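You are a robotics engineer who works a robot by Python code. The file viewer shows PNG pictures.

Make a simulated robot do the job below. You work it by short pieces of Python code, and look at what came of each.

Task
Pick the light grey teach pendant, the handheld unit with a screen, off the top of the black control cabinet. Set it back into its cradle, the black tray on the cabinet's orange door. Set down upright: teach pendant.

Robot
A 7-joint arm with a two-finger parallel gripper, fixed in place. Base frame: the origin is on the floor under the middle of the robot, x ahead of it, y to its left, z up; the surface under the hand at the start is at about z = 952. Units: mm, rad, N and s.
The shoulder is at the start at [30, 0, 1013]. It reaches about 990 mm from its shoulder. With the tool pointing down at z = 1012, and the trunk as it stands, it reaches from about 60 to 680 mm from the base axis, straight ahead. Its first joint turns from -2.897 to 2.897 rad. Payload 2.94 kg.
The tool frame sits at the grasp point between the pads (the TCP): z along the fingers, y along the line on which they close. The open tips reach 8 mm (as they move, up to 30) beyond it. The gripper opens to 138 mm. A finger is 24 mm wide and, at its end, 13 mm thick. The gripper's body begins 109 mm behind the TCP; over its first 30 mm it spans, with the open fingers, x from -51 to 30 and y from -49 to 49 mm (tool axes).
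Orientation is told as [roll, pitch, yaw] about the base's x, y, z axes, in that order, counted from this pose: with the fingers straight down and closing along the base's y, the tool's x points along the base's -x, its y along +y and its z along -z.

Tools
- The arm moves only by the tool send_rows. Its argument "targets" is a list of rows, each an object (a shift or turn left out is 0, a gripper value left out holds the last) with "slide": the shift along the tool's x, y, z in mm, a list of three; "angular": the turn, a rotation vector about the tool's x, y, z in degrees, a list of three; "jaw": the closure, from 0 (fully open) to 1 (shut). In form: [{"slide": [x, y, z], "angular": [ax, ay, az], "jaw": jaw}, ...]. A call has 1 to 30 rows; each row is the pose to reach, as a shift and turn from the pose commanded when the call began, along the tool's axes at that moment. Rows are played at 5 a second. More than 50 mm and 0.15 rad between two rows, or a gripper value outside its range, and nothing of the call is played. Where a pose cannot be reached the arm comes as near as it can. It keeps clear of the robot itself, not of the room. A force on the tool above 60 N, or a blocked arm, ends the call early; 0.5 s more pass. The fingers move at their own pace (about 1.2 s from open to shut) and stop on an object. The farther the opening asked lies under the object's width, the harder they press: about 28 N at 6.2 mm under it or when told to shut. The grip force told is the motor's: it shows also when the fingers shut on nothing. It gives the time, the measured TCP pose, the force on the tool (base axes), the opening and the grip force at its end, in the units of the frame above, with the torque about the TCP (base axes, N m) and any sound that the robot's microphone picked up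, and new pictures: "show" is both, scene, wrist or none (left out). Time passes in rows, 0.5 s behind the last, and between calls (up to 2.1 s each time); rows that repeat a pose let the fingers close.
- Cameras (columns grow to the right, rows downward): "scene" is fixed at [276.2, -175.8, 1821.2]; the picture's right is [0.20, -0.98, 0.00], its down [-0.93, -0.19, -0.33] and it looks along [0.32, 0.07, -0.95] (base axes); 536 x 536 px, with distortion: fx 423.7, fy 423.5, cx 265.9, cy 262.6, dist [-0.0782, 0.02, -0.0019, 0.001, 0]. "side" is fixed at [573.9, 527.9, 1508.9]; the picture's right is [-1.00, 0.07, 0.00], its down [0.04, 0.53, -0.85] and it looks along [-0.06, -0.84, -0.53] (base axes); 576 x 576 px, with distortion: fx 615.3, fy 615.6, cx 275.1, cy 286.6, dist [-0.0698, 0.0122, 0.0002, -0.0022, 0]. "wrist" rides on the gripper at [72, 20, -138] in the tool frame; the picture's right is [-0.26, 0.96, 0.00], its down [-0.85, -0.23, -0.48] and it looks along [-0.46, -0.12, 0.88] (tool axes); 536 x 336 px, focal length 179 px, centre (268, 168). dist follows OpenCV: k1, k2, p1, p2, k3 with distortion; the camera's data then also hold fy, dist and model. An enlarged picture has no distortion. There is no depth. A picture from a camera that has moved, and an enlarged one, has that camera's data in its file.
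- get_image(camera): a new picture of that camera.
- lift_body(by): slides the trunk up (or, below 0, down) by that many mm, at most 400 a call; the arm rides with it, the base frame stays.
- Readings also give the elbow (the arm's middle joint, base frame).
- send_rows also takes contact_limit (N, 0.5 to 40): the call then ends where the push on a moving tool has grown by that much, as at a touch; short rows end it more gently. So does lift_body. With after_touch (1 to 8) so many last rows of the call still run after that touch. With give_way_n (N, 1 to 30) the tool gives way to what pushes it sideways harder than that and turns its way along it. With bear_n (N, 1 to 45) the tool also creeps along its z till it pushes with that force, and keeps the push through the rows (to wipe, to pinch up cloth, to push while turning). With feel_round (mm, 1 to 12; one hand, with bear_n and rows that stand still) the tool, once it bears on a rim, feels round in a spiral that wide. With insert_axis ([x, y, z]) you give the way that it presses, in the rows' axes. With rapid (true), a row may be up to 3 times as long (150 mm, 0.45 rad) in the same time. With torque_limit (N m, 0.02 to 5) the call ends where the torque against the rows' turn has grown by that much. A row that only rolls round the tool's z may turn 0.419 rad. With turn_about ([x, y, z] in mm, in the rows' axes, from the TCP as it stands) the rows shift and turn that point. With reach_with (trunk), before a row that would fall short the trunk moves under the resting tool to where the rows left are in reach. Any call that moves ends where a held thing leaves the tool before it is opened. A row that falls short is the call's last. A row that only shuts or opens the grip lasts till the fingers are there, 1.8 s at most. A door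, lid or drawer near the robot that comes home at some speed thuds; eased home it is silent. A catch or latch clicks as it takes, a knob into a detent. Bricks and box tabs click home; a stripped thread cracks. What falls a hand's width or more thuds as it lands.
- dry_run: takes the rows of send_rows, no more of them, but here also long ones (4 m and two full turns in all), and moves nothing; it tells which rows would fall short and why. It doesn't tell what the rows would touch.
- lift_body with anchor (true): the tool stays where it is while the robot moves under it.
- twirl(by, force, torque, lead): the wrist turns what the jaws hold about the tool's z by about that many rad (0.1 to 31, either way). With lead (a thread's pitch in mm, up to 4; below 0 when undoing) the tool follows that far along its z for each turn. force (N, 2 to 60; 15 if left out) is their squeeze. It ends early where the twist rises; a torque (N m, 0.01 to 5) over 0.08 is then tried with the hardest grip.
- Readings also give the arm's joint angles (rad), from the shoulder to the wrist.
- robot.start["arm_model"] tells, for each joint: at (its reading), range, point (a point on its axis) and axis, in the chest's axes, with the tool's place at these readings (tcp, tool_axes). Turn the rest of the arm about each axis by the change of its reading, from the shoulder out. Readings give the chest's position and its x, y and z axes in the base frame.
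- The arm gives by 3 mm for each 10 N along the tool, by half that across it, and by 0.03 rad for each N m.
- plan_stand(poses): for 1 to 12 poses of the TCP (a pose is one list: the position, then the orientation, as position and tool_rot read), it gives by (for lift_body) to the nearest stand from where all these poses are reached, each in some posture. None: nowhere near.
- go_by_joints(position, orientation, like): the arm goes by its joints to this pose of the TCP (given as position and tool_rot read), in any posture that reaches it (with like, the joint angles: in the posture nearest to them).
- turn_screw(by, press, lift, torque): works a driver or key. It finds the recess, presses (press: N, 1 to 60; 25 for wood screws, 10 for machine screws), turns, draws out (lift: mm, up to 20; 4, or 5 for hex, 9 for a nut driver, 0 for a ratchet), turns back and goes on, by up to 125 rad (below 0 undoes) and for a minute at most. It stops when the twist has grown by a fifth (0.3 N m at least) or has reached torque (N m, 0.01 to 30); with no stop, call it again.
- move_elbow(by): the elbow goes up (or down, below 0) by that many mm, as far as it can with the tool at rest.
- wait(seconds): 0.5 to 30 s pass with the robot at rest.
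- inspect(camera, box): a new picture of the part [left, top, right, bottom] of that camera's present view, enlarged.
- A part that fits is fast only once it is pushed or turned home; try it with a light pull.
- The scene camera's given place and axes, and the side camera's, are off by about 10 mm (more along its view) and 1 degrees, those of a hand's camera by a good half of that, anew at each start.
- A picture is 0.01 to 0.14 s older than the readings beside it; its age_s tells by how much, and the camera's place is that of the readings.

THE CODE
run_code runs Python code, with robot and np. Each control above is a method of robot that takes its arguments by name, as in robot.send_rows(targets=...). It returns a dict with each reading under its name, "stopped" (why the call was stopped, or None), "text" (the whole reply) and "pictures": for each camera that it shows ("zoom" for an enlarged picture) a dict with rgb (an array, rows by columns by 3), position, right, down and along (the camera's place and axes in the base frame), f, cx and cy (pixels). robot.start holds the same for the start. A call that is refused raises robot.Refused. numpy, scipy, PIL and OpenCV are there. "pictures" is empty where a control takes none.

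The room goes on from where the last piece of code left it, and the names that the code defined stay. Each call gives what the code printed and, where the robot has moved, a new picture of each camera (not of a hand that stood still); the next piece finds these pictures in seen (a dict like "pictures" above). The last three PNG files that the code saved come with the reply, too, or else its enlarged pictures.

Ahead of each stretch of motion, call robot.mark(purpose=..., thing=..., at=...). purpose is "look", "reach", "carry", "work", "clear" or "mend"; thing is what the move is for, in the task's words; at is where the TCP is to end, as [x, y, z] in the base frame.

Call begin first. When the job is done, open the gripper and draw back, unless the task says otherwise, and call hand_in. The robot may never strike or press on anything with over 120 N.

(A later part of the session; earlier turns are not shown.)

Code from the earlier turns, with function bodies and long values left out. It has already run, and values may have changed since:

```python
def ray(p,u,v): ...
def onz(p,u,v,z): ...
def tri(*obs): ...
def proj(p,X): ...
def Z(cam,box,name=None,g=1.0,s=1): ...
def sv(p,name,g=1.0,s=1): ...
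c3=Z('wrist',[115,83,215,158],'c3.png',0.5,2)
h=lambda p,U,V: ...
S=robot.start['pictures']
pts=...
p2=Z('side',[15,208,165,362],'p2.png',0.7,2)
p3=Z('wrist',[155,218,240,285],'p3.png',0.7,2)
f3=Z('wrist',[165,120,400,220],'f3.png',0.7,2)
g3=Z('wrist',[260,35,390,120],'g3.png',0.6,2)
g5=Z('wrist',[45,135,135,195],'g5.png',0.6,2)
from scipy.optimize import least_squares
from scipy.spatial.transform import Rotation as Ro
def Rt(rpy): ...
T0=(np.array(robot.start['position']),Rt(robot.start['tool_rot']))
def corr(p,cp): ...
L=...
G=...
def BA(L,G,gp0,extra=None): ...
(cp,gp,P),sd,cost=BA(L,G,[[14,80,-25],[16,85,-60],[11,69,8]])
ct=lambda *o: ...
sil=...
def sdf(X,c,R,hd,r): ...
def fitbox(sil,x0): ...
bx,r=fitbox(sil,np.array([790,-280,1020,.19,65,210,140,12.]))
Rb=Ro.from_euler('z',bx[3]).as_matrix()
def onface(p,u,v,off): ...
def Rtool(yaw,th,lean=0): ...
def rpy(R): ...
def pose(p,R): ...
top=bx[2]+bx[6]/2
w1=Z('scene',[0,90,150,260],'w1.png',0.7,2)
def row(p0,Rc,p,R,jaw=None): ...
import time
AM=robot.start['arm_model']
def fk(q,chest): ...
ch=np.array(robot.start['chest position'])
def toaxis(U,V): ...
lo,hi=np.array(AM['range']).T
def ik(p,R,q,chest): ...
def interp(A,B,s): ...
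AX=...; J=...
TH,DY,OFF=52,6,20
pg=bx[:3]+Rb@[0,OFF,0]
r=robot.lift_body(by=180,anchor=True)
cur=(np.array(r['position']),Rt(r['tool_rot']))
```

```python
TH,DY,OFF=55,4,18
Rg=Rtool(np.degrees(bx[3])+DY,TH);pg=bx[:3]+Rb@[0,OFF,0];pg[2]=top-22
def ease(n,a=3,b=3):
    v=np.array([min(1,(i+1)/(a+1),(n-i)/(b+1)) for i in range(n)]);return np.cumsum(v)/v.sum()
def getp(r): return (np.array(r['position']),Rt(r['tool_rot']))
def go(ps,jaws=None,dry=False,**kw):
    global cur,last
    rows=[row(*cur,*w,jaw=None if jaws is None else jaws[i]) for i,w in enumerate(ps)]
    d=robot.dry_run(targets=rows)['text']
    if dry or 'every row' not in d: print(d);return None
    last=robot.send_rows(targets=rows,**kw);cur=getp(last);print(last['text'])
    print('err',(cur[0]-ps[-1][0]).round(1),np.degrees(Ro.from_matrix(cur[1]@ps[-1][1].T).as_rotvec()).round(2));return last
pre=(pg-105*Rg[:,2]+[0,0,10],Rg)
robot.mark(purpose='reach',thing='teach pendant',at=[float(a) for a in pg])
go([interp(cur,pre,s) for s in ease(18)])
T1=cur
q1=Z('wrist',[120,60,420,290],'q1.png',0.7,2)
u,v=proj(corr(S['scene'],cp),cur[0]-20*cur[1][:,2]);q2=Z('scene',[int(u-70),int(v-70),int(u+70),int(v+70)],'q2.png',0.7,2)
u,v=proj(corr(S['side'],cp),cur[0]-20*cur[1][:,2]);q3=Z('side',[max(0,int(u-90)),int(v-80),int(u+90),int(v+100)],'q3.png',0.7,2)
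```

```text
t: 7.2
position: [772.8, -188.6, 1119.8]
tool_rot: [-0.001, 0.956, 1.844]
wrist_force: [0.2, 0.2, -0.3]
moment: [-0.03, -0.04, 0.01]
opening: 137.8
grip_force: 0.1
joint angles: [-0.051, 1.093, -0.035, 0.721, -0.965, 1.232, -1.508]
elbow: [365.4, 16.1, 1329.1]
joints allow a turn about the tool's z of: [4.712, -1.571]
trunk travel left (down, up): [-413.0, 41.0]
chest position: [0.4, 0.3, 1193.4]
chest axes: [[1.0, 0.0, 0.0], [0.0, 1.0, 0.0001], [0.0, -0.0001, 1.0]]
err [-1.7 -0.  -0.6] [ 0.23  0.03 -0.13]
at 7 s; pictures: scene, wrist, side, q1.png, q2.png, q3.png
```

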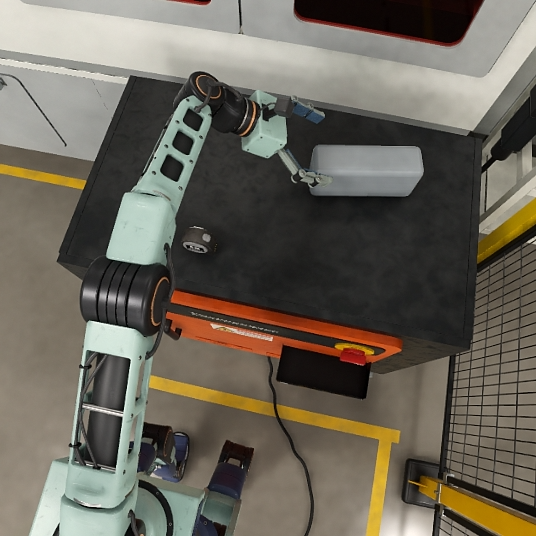

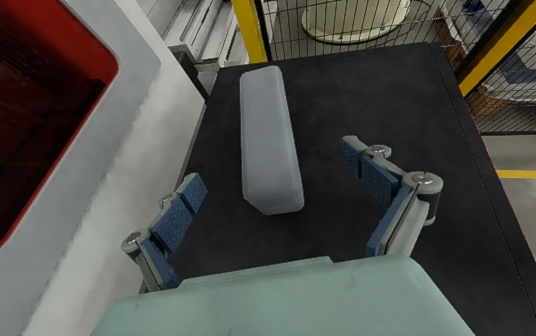

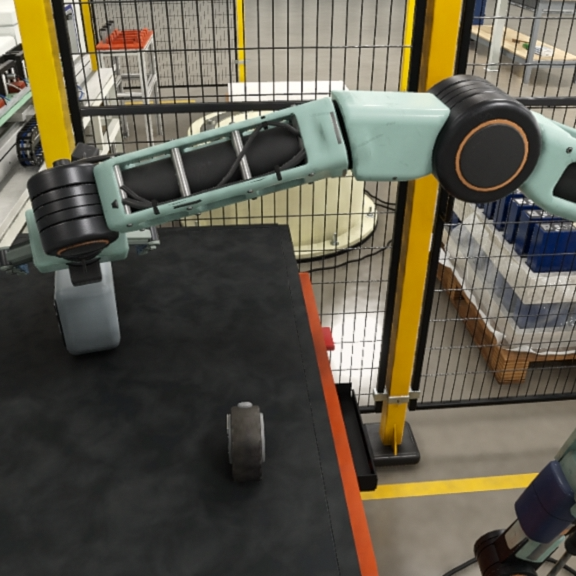

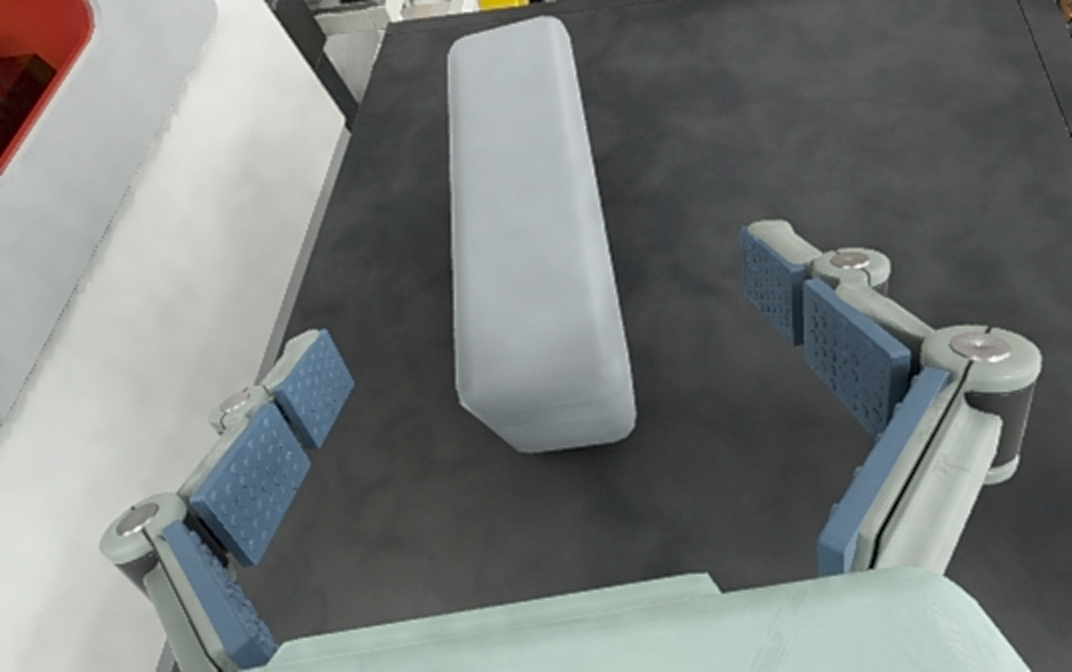

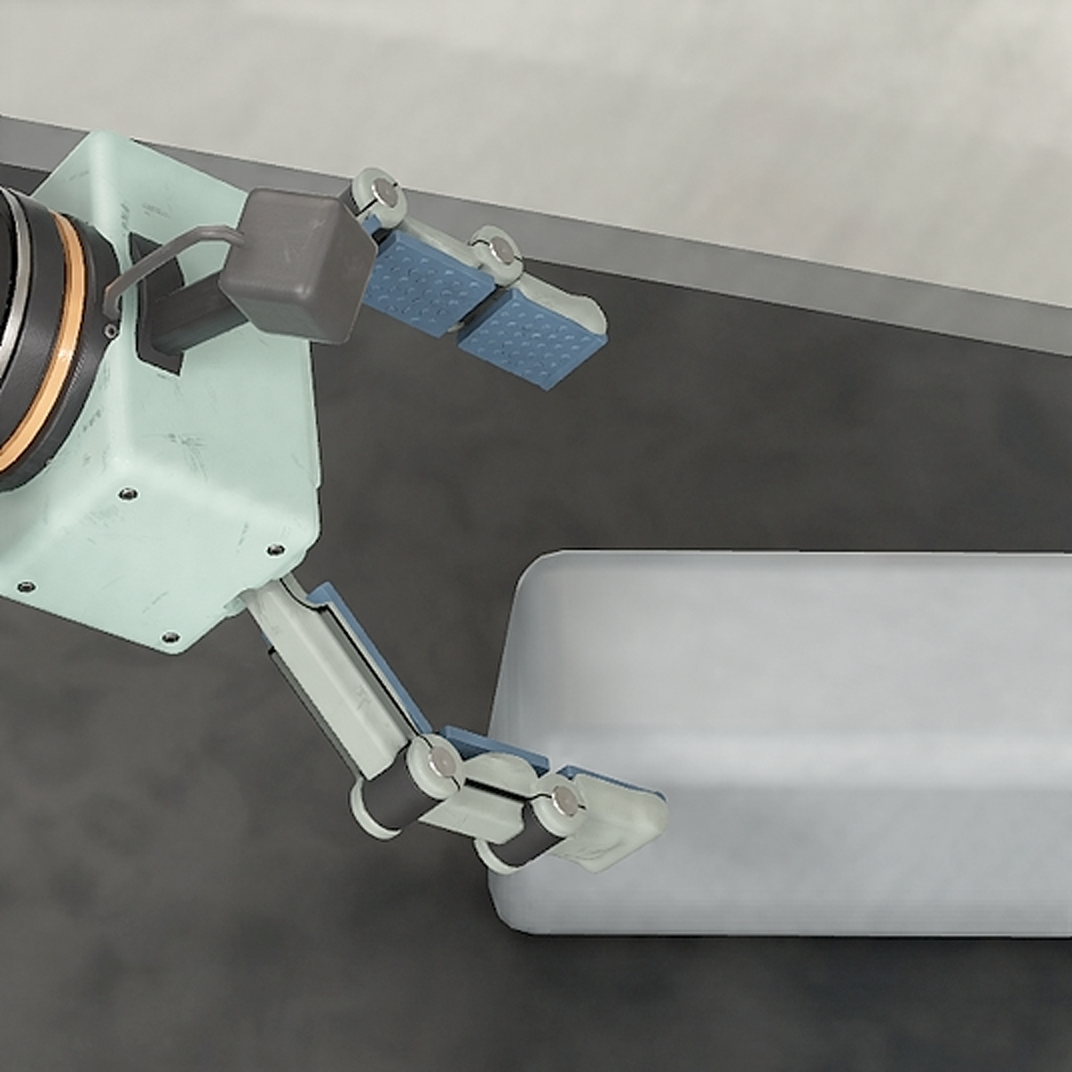

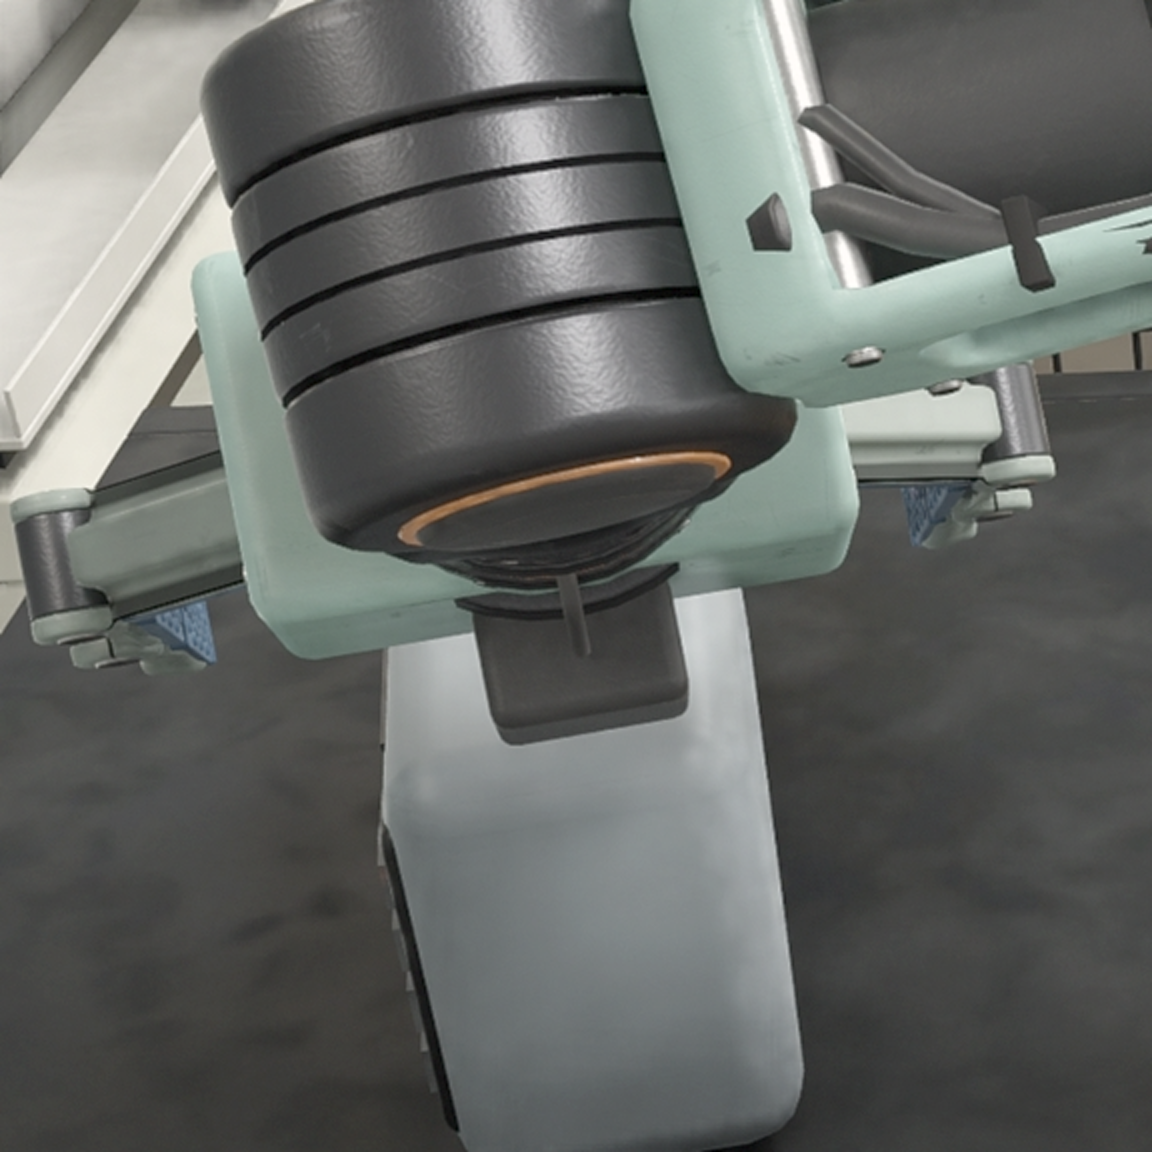

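```python
q4=Z('wrist',[390,15,480,75],'q4.png',0.55,2)
q5=Z('wrist',[200,45,290,105],'q5.png',0.55,2)
q6=Z('scene',[430,100,520,190],'q6.png',0.55,2)
for p in (q1,q4,q5):p['cam']=2
q2['cam']=q6['cam']=0;q3['cam']=1
print(2*proj(corr(q4,cp),P['FR']),2*proj(corr(q4,cp),P['sR']))
```

```text
[559.316 310.636] [463.857 369.21 ]
at 7 s; pictures: q4.png, q5.png, q6.png
```

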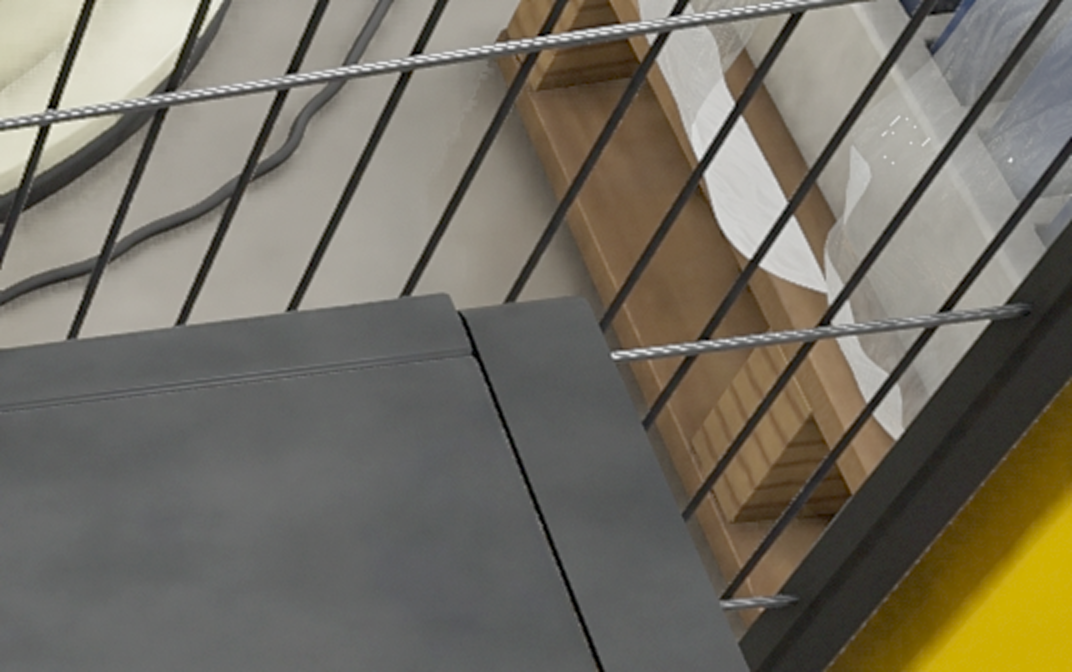

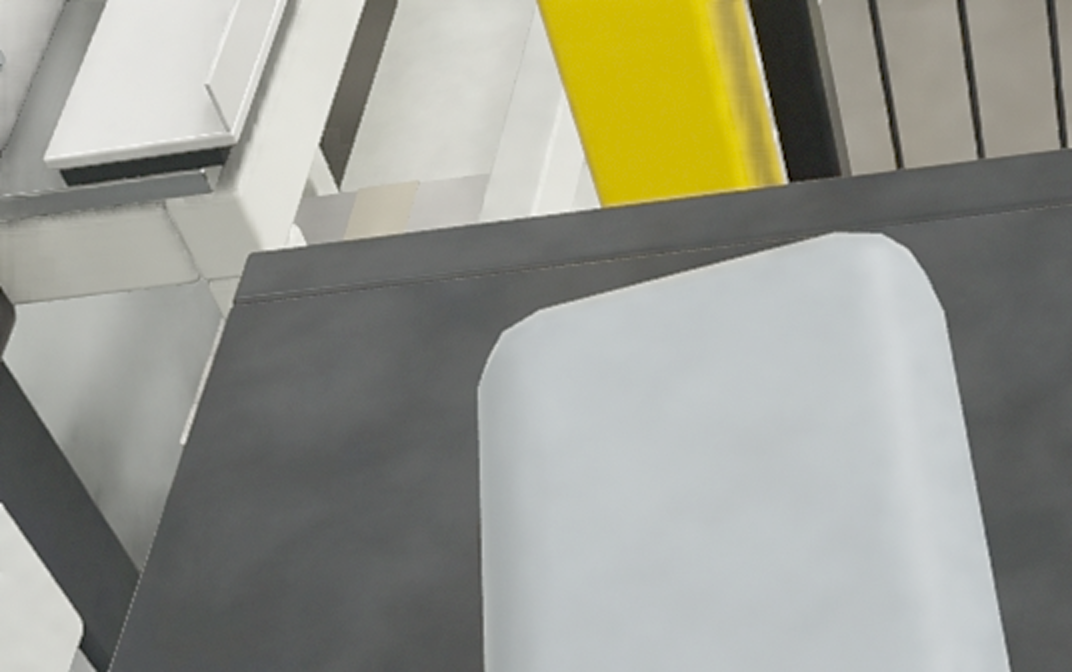

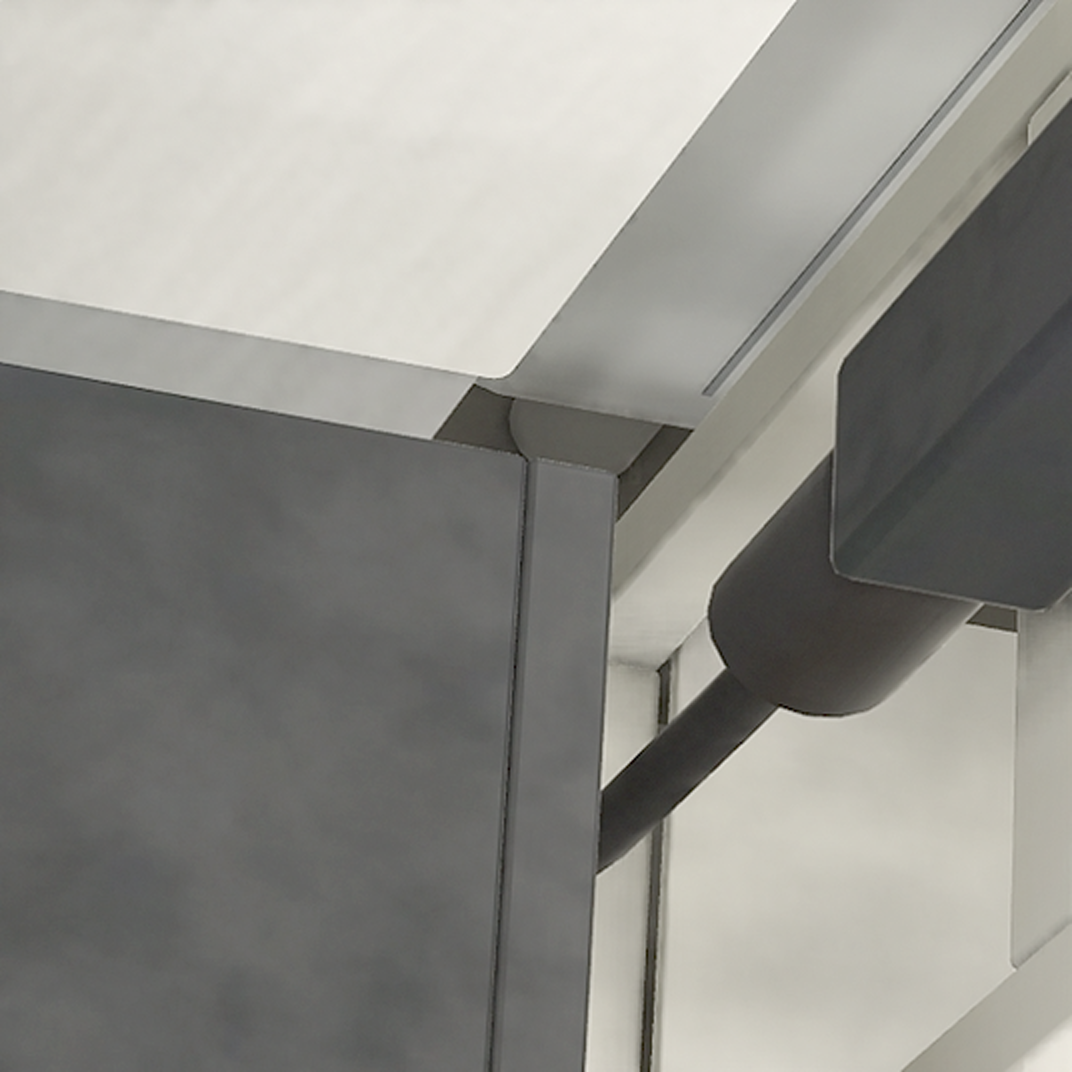

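```python
TT=[T0,T1]
for p in (c3,p3,f3,g3,g5,S['wrist']):p['ti']=0
for p in (q1,q4,q5):p['ti']=1
L['FR'].append(h(q4,584,297));L['sR'].append(h(q4,473,354))
L['BR']=[h(q6,617,475),h(q5,249,254),h(p2,36,191)]
L['sB']=[h(q6,527,460),h(q5,234,303),h(p2,15,223)]
G2=[(0,)+g[1:] for g in G if g[4][0] is not S['wrist'] and g[4][0] is not f3]
G2+=[(1,1,1,-1,h(q2,384,192)),(1,0,1,-1,h(q2,502,250)),(1,1,1,1,h(q2,443,761)),(1,0,1,1,h(q2,566,799)),(1,2,1,-1,h(q2,607,343)),(1,2,-1,-1,h(q2,549,390)),
(1,1,1,-1,h(q1,138,517)),(1,0,1,-1,h(q1,235,401)),(1,1,1,1,h(q1,980,346)),(1,0,1,1,h(q1,850,259)),(1,2,1,-1,h(q1,327,330)),(1,2,-1,-1,h(q1,355,384)),(1,2,1,1,h(q1,741,229)),(1,2,-1,1,h(q1,743,287)),
(1,2,-1,-1,h(q3,215,662)),(1,2,-1,1,h(q3,913,544)),(1,0,-1,-1,h(q3,112,661)),(1,0,-1,1,h(q3,995,514))]
def full(p,cp,tp):
    q=corr(p,cp)
    if p['cam']==2:
        d=tp[p['ti']];o=TT[p['ti']][0];R=Ro.from_rotvec(d[3:]).as_matrix()
        q['position']=o+d[:3]+R@(q['position']-o)
        for k in ('right','down','along'):q[k]=R@q[k]
    return q
def Tc(i,tp): return TT[i][0]+tp[i][:3],Ro.from_rotvec(tp[i][3:]).as_matrix()@TT[i][1]
sil2=sil+[(q5,[(540,311),(832,233),(882,235),(912,252),(945,314),(1008,670),(484,670),(478,392),(502,333)]),(q1,[(457,390),(462,405),(517,449),(530,453),(616,441),(632,431),(636,415),(621,310),(452,220)])]
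def silres(sl,cp,tp,c,R,hd,rr):
    out=[]
    for p,l in sl:
        q=full(p,cp,tp);uv=np.array(l)/2-.25
        D=np.outer((uv[:,0]-q['cx'])/q['f'],q['right'])+np.outer((uv[:,1]-q['cy'])/q['f'],q['down'])+q['along'];D/=np.linalg.norm(D,axis=1)[:,None]
        t=(D@(c-q['position']))[:,None]+np.arange(-140,140,1.)
        out+=list(sdf(q['position']+t[...,None]*D[:,None],c,R,hd,rr).min(1)/.6)
    return out
def BA2(L,G,gp0,ex0=(),extra=None):
    keys=list(L);ng=len(gp0);nt=len(TT)
    parts=[cp.ravel(),np.zeros(6*nt),np.ravel(gp0),bx,np.array(ex0,float),np.concatenate([ct(*L[k])[0] for k in keys])]
    ix=np.cumsum([len(a) for a in parts])[:-1]
    def un(x):
        a=np.split(x,ix);return a[0].reshape(3,6),a[1].reshape(nt,6),a[2].reshape(ng,3),a[3],a[4],dict(zip(keys,a[5].reshape(-1,3)))
    def res(x,v=False):
        cp,tp,gp,b,ex,P=un(x);r=[];cache={}
        def F(p):
            if id(p) not in cache: cache[id(p)]=full(p,cp,tp)
            return cache[id(p)]
        for i,(sp,sa) in enumerate([(8,.012),(8,.012),(4,.007)]): r+=list(cp[i,:3]/np.array([sp,sp,sp*1.5]))+list(cp[i,3:]/sa)
        r+=list((tp/np.array([.8,.8,.8,.0015,.0015,.0015])).ravel())
        for k in keys:
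            for p,u,w in L[k]:
                e=(proj(F(p),P[k])-[u,w])/p['f']/(0.0012 if p['cam']==2 else 0.0005);r+=list(e)
                if v and abs(e).max()>1.5: print(k,p['cam'],e.round(1))
        for ti,i,sx,sy,(p,u,w) in G:
            T=Tc(ti,tp);X=T[0]+T[1]@(gp[i]*[sx,sy,1]);e=(proj(F(p),X)-[u,w])/p['f']*np.linalg.norm(X-p['position'])/(0.8 if i==2 else .4);r+=list(e)
            if v and abs(e).max()>1.5: print('g',ti,i,p['cam'],e.round(1))
        r+=[(gp[2,1]-69)/1.,(gp[2,2]-8)/1.5]
        for k in keys:
            if k[0]=='t': r.append((P[k][2]-0.5)/1.)
        r+=[(P['FR'][2]-952)/10,(P['FR'][2]-P['FL'][2])/.5,(P['sR'][2]-P['sL'][2])/.5,(P['sR'][2]-P['sB'][2])/.7,(b[2]-b[6]/2-P['sR'][2])/1.5]
        r+=[(P['A'][2]-P[k][2])/.5 for k in 'BCD']
        r+=[(P['Bbot'][0]-P['B'][0])/.7,(P['Bbot'][1]-P['B'][1])/1.5]
        r+=silres(sil2,cp,tp,b[:3],Ro.from_euler('z',b[3]).as_matrix(),b[4:7]/2,b[7])
        if extra: r+=extra(cp,tp,gp,b,ex,P)
        return np.array(r)
    s=least_squares(res,np.concatenate(parts),x_scale='jac',loss='soft_l1',max_nfev=25);res(s.x,True)
    sd=un(np.sqrt(np.diag(np.linalg.pinv(s.jac.T@s.jac,rcond=1e-14))))
    return un(s.x),sd,s.cost
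(cp,tp,gp,bx,_,P),sd,cost=BA2(L,G2,gp)
print(cost);print(cp);print(tp);print(gp);print(bx,np.degrees(bx[3]),sd[3])
for k in P: print(k,P[k].round(1),sd[5][k].round(1))
ct=lambda *o: tri(*[(full(p,cp,tp),u,v) for p,u,v in o])
print(ct(*pts['swL']),ct(*pts['swR']))
```

```text
FR 2 [-3.1 -0.9]
g 1 2 2 [0.6 3. ]
g 1 0 1 [ 3.  -0.1]
31.68104168824778
[[  2.716  -3.271 -17.116  -0.004   0.002  -0.008]
 [ -1.059   6.506  13.893   0.011   0.      0.007]
 [ -1.026  -1.545 -10.66    0.001   0.003  -0.005]]
[[-0.185 -0.19  -0.238  0.002 -0.    -0.001]
 [ 0.151  0.236  0.227 -0.001  0.001  0.   ]]
[[ 13.061  82.931 -28.835]
 [ 13.077  83.739 -68.867]
 [ 11.58   69.161   8.035]]
[ 803.046 -291.531 1019.384    0.21    74.643  234.176  109.867   13.683] 12.021031460359415 [0.887 1.188 1.164 0.002 0.479 0.835 0.84  0.692]
FR [ 469.7 -576.4  962.4] [1.1 2.  1.5]
sR [ 490.9 -560.   964. ] [1.  1.8 1.3]
FL [469.8 335.2 962.4] [1.2 1.6 1.6]
sL [491.6 318.4 964.1] [1.2 1.5 1.4]
LED [443.7 108.2 845. ] [1.1 1.2 3.3]
l1 [470.1 290.9 854.8] [1.7 2.6 5.8]
l3 [470.5 292.5 721. ] [1.7 2.6 6.6]
l4 [469.4 290.2 619. ] [1.8 2.7 7.3]
tL1 [290.1 318.9   0.5] [2.2 2.6 1. ]
tL2 [240.9 319.    0.5] [2.2 2.6 1. ]
tR1 [ 289.5 -749.9    0.5] [2.1 2.9 1. ]
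tR2 [ 240.  -749.8    0.5] [2.2 3.  1. ]
tR3 [ 239.7 -720.     0.5] [2.2 2.9 1. ]
tR4 [ 239.5 -668.8    0.5] [2.2 2.9 1. ]
gt [ 109.3 -790.9   50.6] [2.3 3.7 4.4]
gu [ 110.3 -833.2  141. ] [2.3 3.6 4.1]
bolt [ 109.9 -819.   242.3] [2.2 3.5 3.7]
A [ 348.9 -443.4  659.8] [1.3 1.9 1.8]
B [ 348.5 -197.2  659.7] [1.2 1.5 1.9]
C [ 447.4 -443.   659.8] [1.2 1.9 1.9]
D [ 447.5 -197.4  659.9] [1.2 1.5 1.9]
E [ 346.  -439.3  644.5] [1.3 1.9 2. ]
G [ 446.  -440.1  631.2] [1.3 2.  3. ]
Bbot [ 348.6 -196.8  618.8] [1.2 1.9 2.6]
BR [ 998.9 -579.4  963.5] [1.6 2.  1.5]
sB [ 998.2 -559.7  964.2] [1.5 1.9 1.4]
(array([ 411.3, -327.8,  848.2]), [1.8, 4.0, 3.8]) (array([ 411.2, -389.2,  841.4]), [0.9, 0.5, 1.4])
at 7 s; pictures: none, as the robot has not moved
```

```python
Rb=Ro.from_euler('z',bx[3]).as_matrix();top=bx[2]+bx[6]/2
Rg=Rtool(np.degrees(bx[3])+4.3,TH);pg=bx[:3]+Rb@[-1,20,0];pg[2]=top-23
w=pg-272*Rg[:,2];print(pg,np.hypot(w[0]-30,w[1]))
robot.mark(purpose='reach',thing='teach pendant',at=[float(a) for a in pg])
ss=ease(7,1,3)
r=go([interp(cur,(pg,Rg),s) for s in ss],jaws=[0.27*s for s in ss])
if r and not r['stopped'] and np.linalg.norm(cur[0]-pg)<4:
    last=robot.send_rows(targets=[{'jaw':1.0}]);cur=getp(last);print(last['text'])
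    k1=Z('wrist',[120,60,420,290],'k1.png',0.7,2)
    k2=Z('scene',[280,95,435,250],'k2.png',0.7,2)
```

```text
[ 797.902 -272.178 1051.317] 707.6977970883675
t: 9.3
position: [798.8, -271.5, 1052.4]
tool_rot: [0.002, 0.962, 1.862]
wrist_force: [0.7, 0.1, -0.2]
moment: [-0.02, 0.01, 0.01]
opening: 99.5
grip_force: 0.0
joint angles: [0.075, 1.335, -0.037, 0.436, -0.953, 1.148, -1.62]
elbow: [387.6, -29.1, 1243.0]
joints allow a turn about the tool's z of: [4.712, -1.396]
trunk travel left (down, up): [-413.0, 41.0]
chest position: [0.5, 0.4, 1193.4]
chest axes: [[1.0, 0.0, -0.0001], [0.0, 1.0, 0.0], [0.0001, 0.0, 1.0]]
err [0.9 0.7 1.1] [-0.13  0.03  0.27]
t: 10.4
position: [797.6, -271.9, 1053.4]
tool_rot: [0.004, 0.962, 1.855]
wrist_force: [0.5, -0.9, 0.7]
mean force: [-0.89, -0.12, 0.29]
moment: [0.05, -0.02, -0.15]
opening: 75.0
grip_force: 27.3
joint angles: [0.073, 1.339, -0.038, 0.429, -0.951, 1.157, -1.621]
elbow: [385.7, -27.8, 1242.3]
joints allow a turn about the tool's z of: [4.712, -1.396]
trunk travel left (down, up): [-413.0, 41.0]
chest position: [0.5, 0.3, 1193.4]
chest axes: [[1.0, 0.0, -0.0001], [0.0, 1.0, 0.0001], [0.0001, -0.0001, 1.0]]
at 10 s; pictures: scene, wrist, side, k1.png, k2.png
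```

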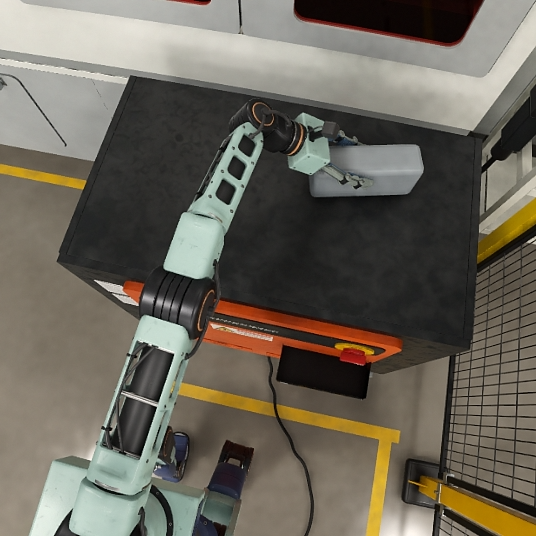

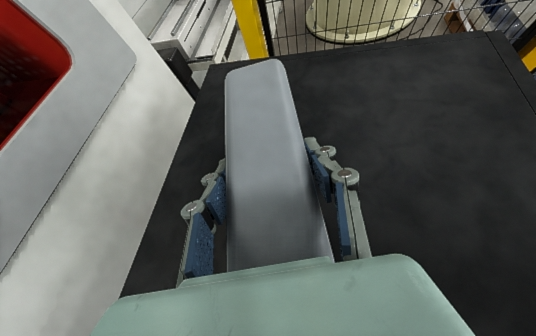

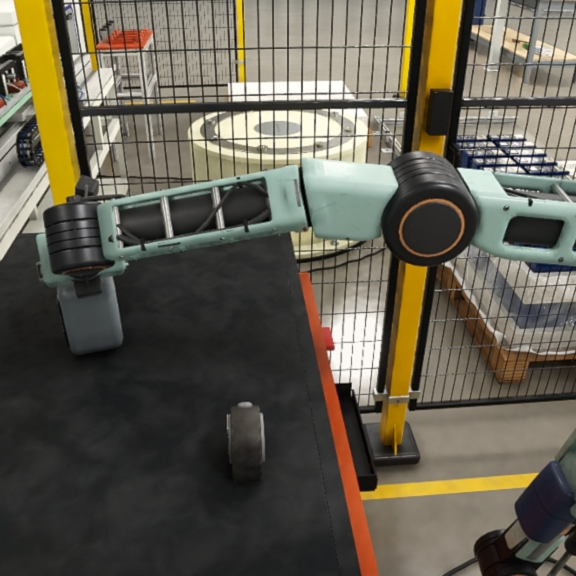

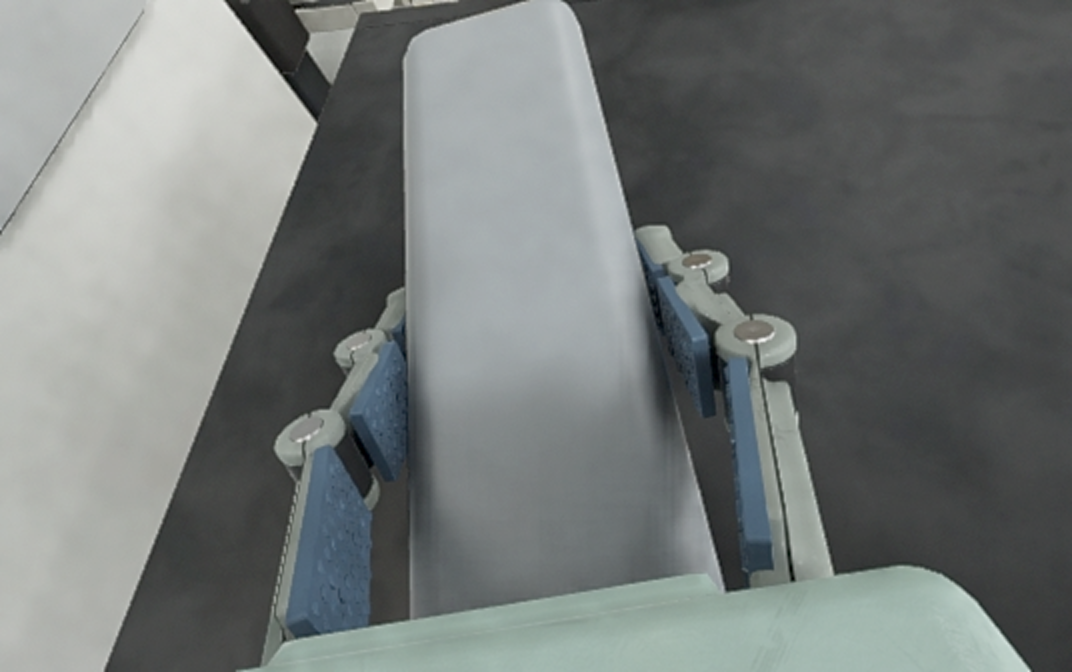

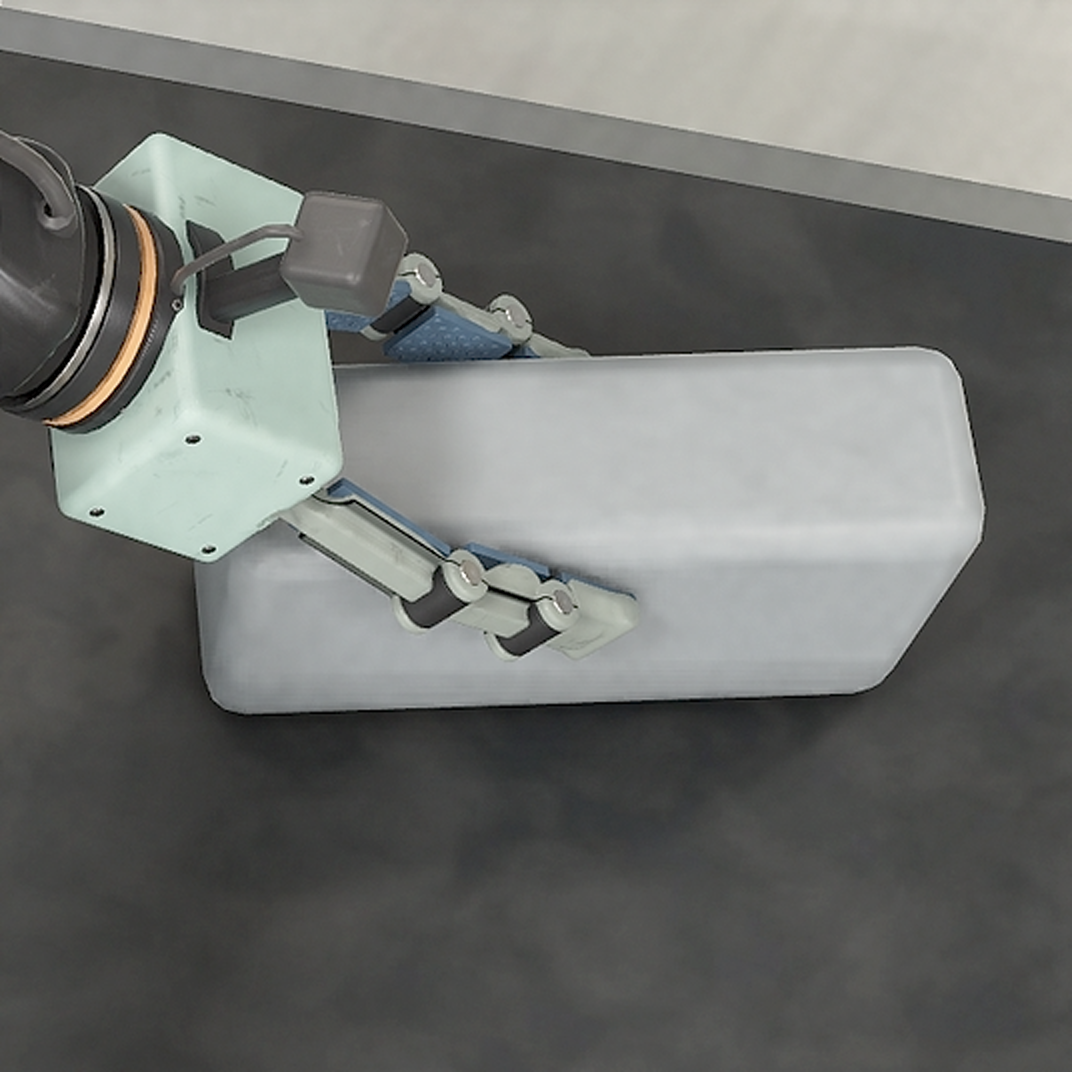

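```python
k1['cam']=2;k2['cam']=0
for a,b in [((307,428),(424,274)),((358,346),(516,318)),((754,329),(469,571)),((696,261),(562,600))]:
    X,e=tri(h(corr(k1,cp),*a),h(corr(k2,cp),*b));print(((X-cur[0])@cur[1]).round(1),e)
robot.mark(purpose='carry',thing='teach pendant',at=[388,-300,715])
up=(cur[0]+[-25,0,65],Rtool(14,TH))
ps=[]
for s in ease(6,3,1):
    p,R=interp(cur,up,s*s);p[2]=cur[0][2]+65*s;ps.append((p,R))
go(ps)
k3=Z('wrist',[110,40,430,290],'k3.png',0.7,2)
k4=Z('scene',[285,85,455,255],'k4.png',0.7,2)
```

```text
[  9.2 -55.6 -46.6] [0.1, 0.1]
[  5.2 -58.2  -0.8] [0.1, 0.1]
[ 11.8  51.5 -49.7] [0.1, 0.1]
[11.4 50.1 -9.2] [0.4, 0.4]
t: 12.2
position: [774.1, -273.4, 1116.4]
tool_rot: [-0.005, 0.952, 1.819]
wrist_force: [0.3, 0.2, -10.9]
moment: [0.19, 0.06, -0.03]
opening: 75.0
grip_force: 26.7
joint angles: [0.068, 1.129, -0.049, 0.654, -0.939, 1.161, -1.592]
elbow: [369.3, -24.0, 1315.2]
joints allow a turn about the tool's z of: [4.712, -1.396]
trunk travel left (down, up): [-413.0, 41.0]
chest position: [2.2, -0.2, 1192.6]
chest axes: [[1.0, 0.0, -0.0014], [0.0, 1.0, 0.0005], [0.0014, -0.0005, 1.0]]
err [ 1.5 -1.5 -2. ] [ 0.48 -0.05  0.46]
at 12 s; pictures: scene, wrist, side, k3.png, k4.png
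```

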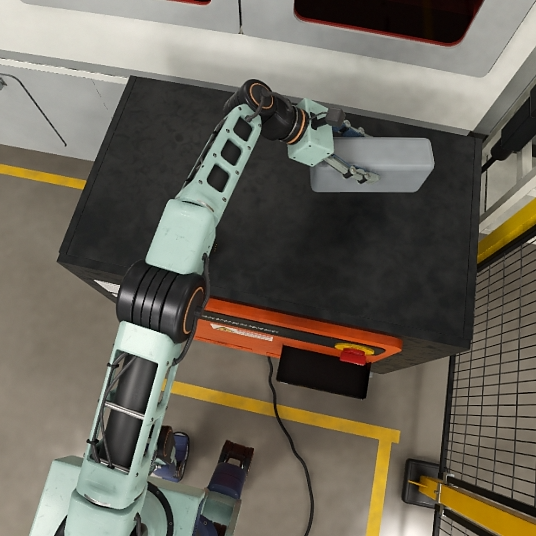

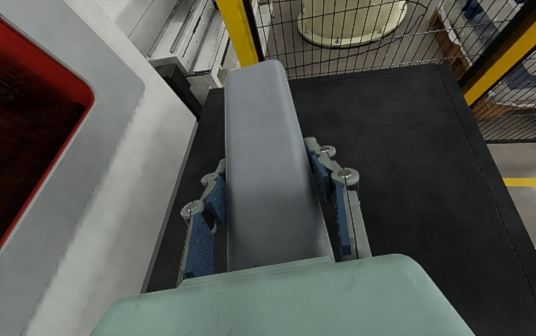

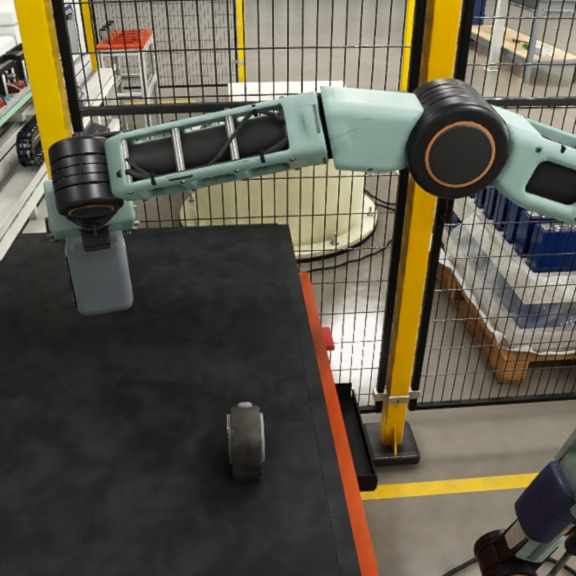

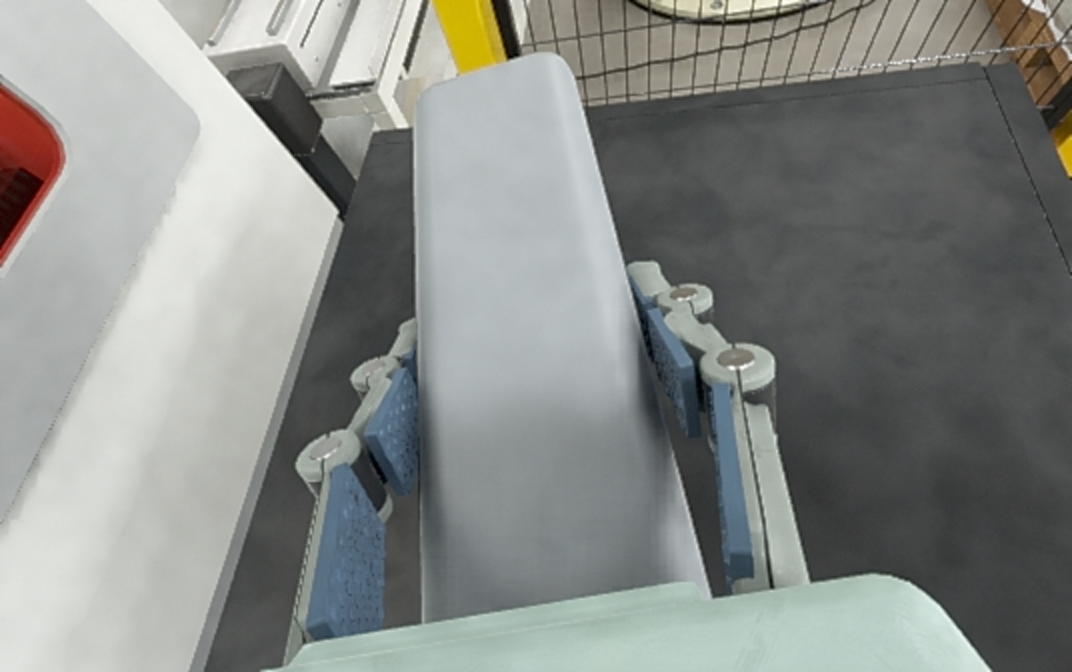

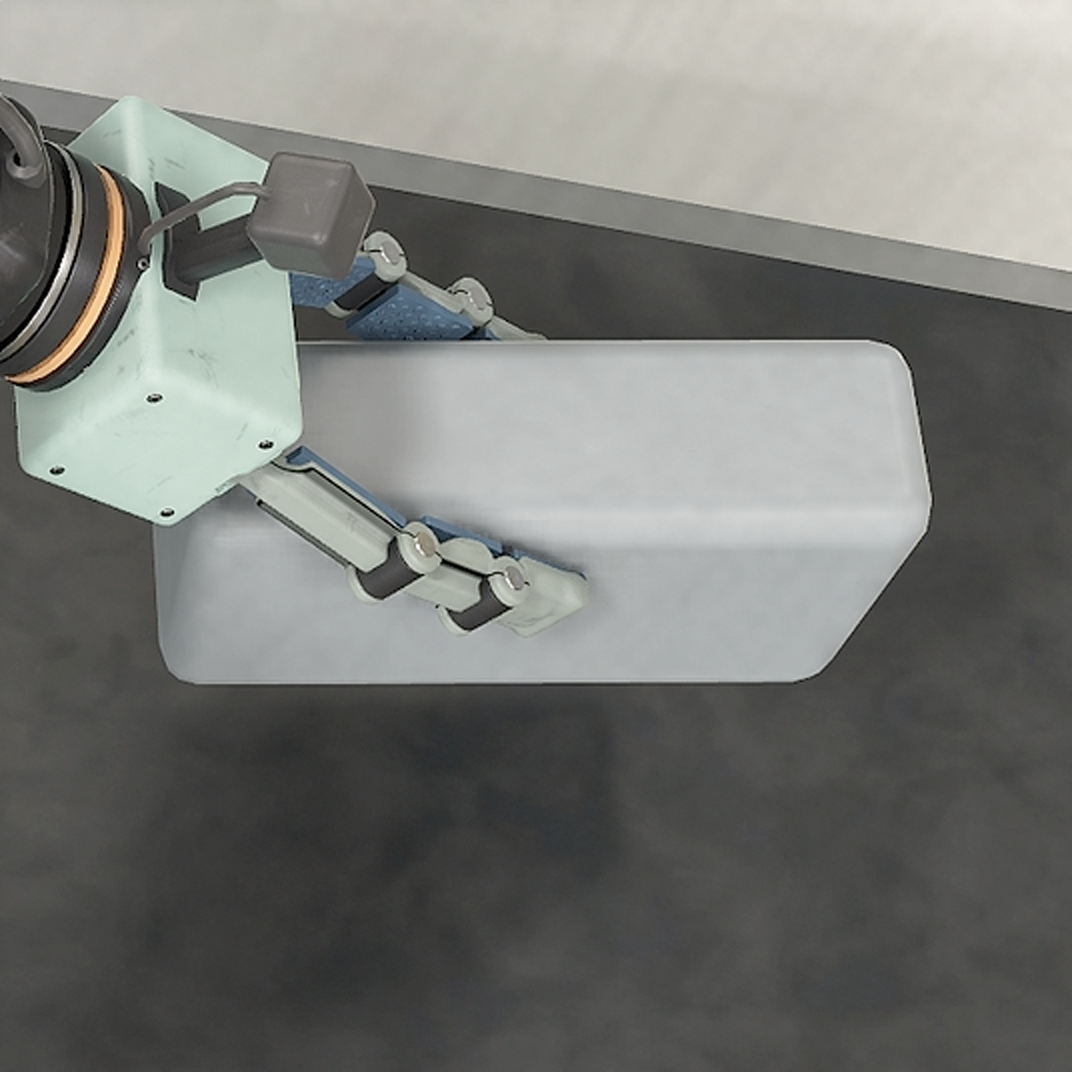

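```python
k3['cam']=2;k4['cam']=0
TT.append(cur);k3['ti']=2;tp=np.vstack([tp,np.zeros(6)])
sil3=[(k3,[(436,85),(527,54),(553,53),(569,65),(576,85),(630,290),(708,590),(422,615),(417,330),(414,110),(421,93)]),
(k4,[(320,341),(600,340),(868,340),(895,348),(910,370),(932,495),(928,530),(880,595),(832,660),(815,677),(790,683),(500,683),(198,683),(172,672),(160,640),(154,540)])]
def fitpose(sl,c0,rv0):
    s=least_squares(lambda x:silres(sl,cp,tp,x[:3],Ro.from_rotvec(x[3:]).as_matrix(),bx[4:7]/2,bx[7]),np.r_[c0,rv0],x_scale=[1,1,1,.01,.01,.01],loss='soft_l1')
    print((s.fun*.6).round(1));return s.x[:3],Ro.from_rotvec(s.x[3:]).as_matrix()
c,R=fitpose(sil3,cur[0]+[5,-20,-33],[0,0,.2])
print(c,Ro.from_matrix(R).as_euler('xyz',degrees=True),'TCP in pendant',(cur[0]-c)@R)
Hc=cur[1].T@(c-cur[0]);HR=cur[1].T@R
print(Hc);print(HR)
for a,b in [((328,447),(388,253)),((375,371),(478,300)),((735,357),(424,543)),((684,293),(513,579))]:
    X,e=ct(h(k3,*a),h(k4,*b));o,d=ray(*h(full(k3,cp,tp),*a));o=(o-cur[0])@cur[1];d=d@cur[1];Y=o+d*(13.07-o[0])/d[0]
    print(((X-cur[0])@cur[1]).round(1),e,Y.round(1),((Y-Hc)@HR).round(1))
```

```text
[-0.3  0.8  0.1  0.  -0.2 -0.  -0.1 -0.2  0.   0.1  0.2 -0.4 -0.1 -0.1 -0.2 -0.2 -0.   0.2  0.  -0.1  0.1  0.2 -0.1 -0.4 -0.2  0.   0.2]
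[ 778.69  -292.257 1082.856] [ 0.87   0.571 12.989] TCP in pendant [-0.569 19.913 33.241]
[-16.067   0.359  35.264]
[[ 0.004 -0.567  0.823]
 [-1.    -0.026 -0.012]
 [ 0.028 -0.823 -0.567]]
[ 18.4 -45.2 -57.7] [0.2, 0.2] [ 13.1 -51.4 -49.6] [49.4 54.6 72.8]
[ 10.3 -52.6  -7. ] [0.1, 0.1] [ 13.1 -49.6 -12.8] [48.7 24.3 51.9]
[ 13.   51.9 -50.2] [0.6, 0.6] [ 13.1  52.1 -49.2] [-54.   51.7  71.3]
[ 12.6  51.5 -10.1] [0.6, 0.6] [13.1 51.3 -9.6] [-52.1  19.   48.8]
at 12 s; pictures: none, as the robot has not moved
```

```python
def tcp_for(c,lean=0,yaw=0):
    Rp=Ro.from_euler('yz',[-lean,yaw],degrees=True).as_matrix();R=Rp@HR.T
    return np.array(c,float)-R@Hc,R
from scipy.ndimage import gaussian_filter1d
def poly(W,sig):
    W=np.array(W,float);d=np.r_[0,np.cumsum(np.linalg.norm(np.diff(W,axis=0),axis=1))]
    s=np.linspace(0,d[-1],int(d[-1])+2);Q=np.array([np.interp(s,d,W[:,k]) for k in range(3)]).T
    n=len(Q);E=np.vstack([2*Q[0]-Q[:0:-1],Q,2*Q[-1]-Q[-2::-1]]);Q=gaussian_filter1d(E,sig,axis=0)[n-1:2*n-1]
    d=np.r_[0,np.cumsum(np.linalg.norm(np.diff(Q,axis=0),axis=1))]
    return lambda t:np.array([np.interp(t*d[-1],d,Q[:,k]) for k in range(3)])
end=tcp_for([383,-320.3,678+55],3);print(end[0])
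arc=[[497-150*np.sin(a),-298-1*a,966+150*np.cos(a)] for a in np.linspace(0,np.pi/2,12)]
f=poly([cur[0]]+arc+[[347,-300,800],end[0]],10)
v=np.array([.2,.4,.6,.8]+[1]*16+[.9,.8,.7,.6,.5,.45,.4,.35,.25,.15]);ss=np.cumsum(v)/v.sum()
ps=[(f(s),interp(cur,end,min(1,s/.65))[1]) for s in ss]
print(np.array([p for p,_ in ps])[-14:].round())
robot.mark(purpose='carry',thing='teach pendant',at=[384,-300,716])
go(ps)
m1=Z('wrist',[170,30,380,170],'m1.png',0.5,2)
m2=Z('scene',[268,310,383,425],'m2.png',0.5,2)
m3=Z('side',[290,325,465,500],'m3.png',0.5,2)
```

```text
[ 380.692 -300.387  766.166]
[[ 353. -299. 1008.]
 [ 348. -299.  977.]
 [ 347. -300.  945.]
 [ 347. -300.  914.]
 [ 347. -300.  886.]
 [ 347. -300.  861.]
 [ 347. -300.  839.]
 [ 347. -300.  820.]
 [ 349. -300.  804.]
 [ 356. -300.  792.]
 [ 364. -300.  783.]
 [ 372. -300.  775.]
 [ 377. -300.  770.]
 [ 381. -300.  766.]]
t: 14.1
position: [664.8, -281.8, 1118.4]
tool_rot: [-0.038, 0.968, 1.738]
wrist_force: [0.7, 0.6, -0.2]
moment: [-0.03, -0.03, 0.02]
opening: 0.0
grip_force: 13.3
joint angles: [0.035, 0.77, -0.115, 1.358, -1.077, 0.979, -1.237]
elbow: [304.0, -13.7, 1429.2]
joints allow a turn about the tool's z of: [5.411, -1.745]
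trunk travel left (down, up): [-413.0, 41.0]
chest position: [-0.8, -0.2, 1193.3]
chest axes: [[1.0, 0.0, 0.0002], [0.0, 1.0, -0.0001], [-0.0002, 0.0001, 1.0]]
stopped in row 6: the held thing left the tool; the commanded pose is now the measured one
err [284.1  18.6 352.2] [-0.25  2.47  9.89]
at 14 s; pictures: scene, wrist, side, m1.png, m2.png, m3.png
```

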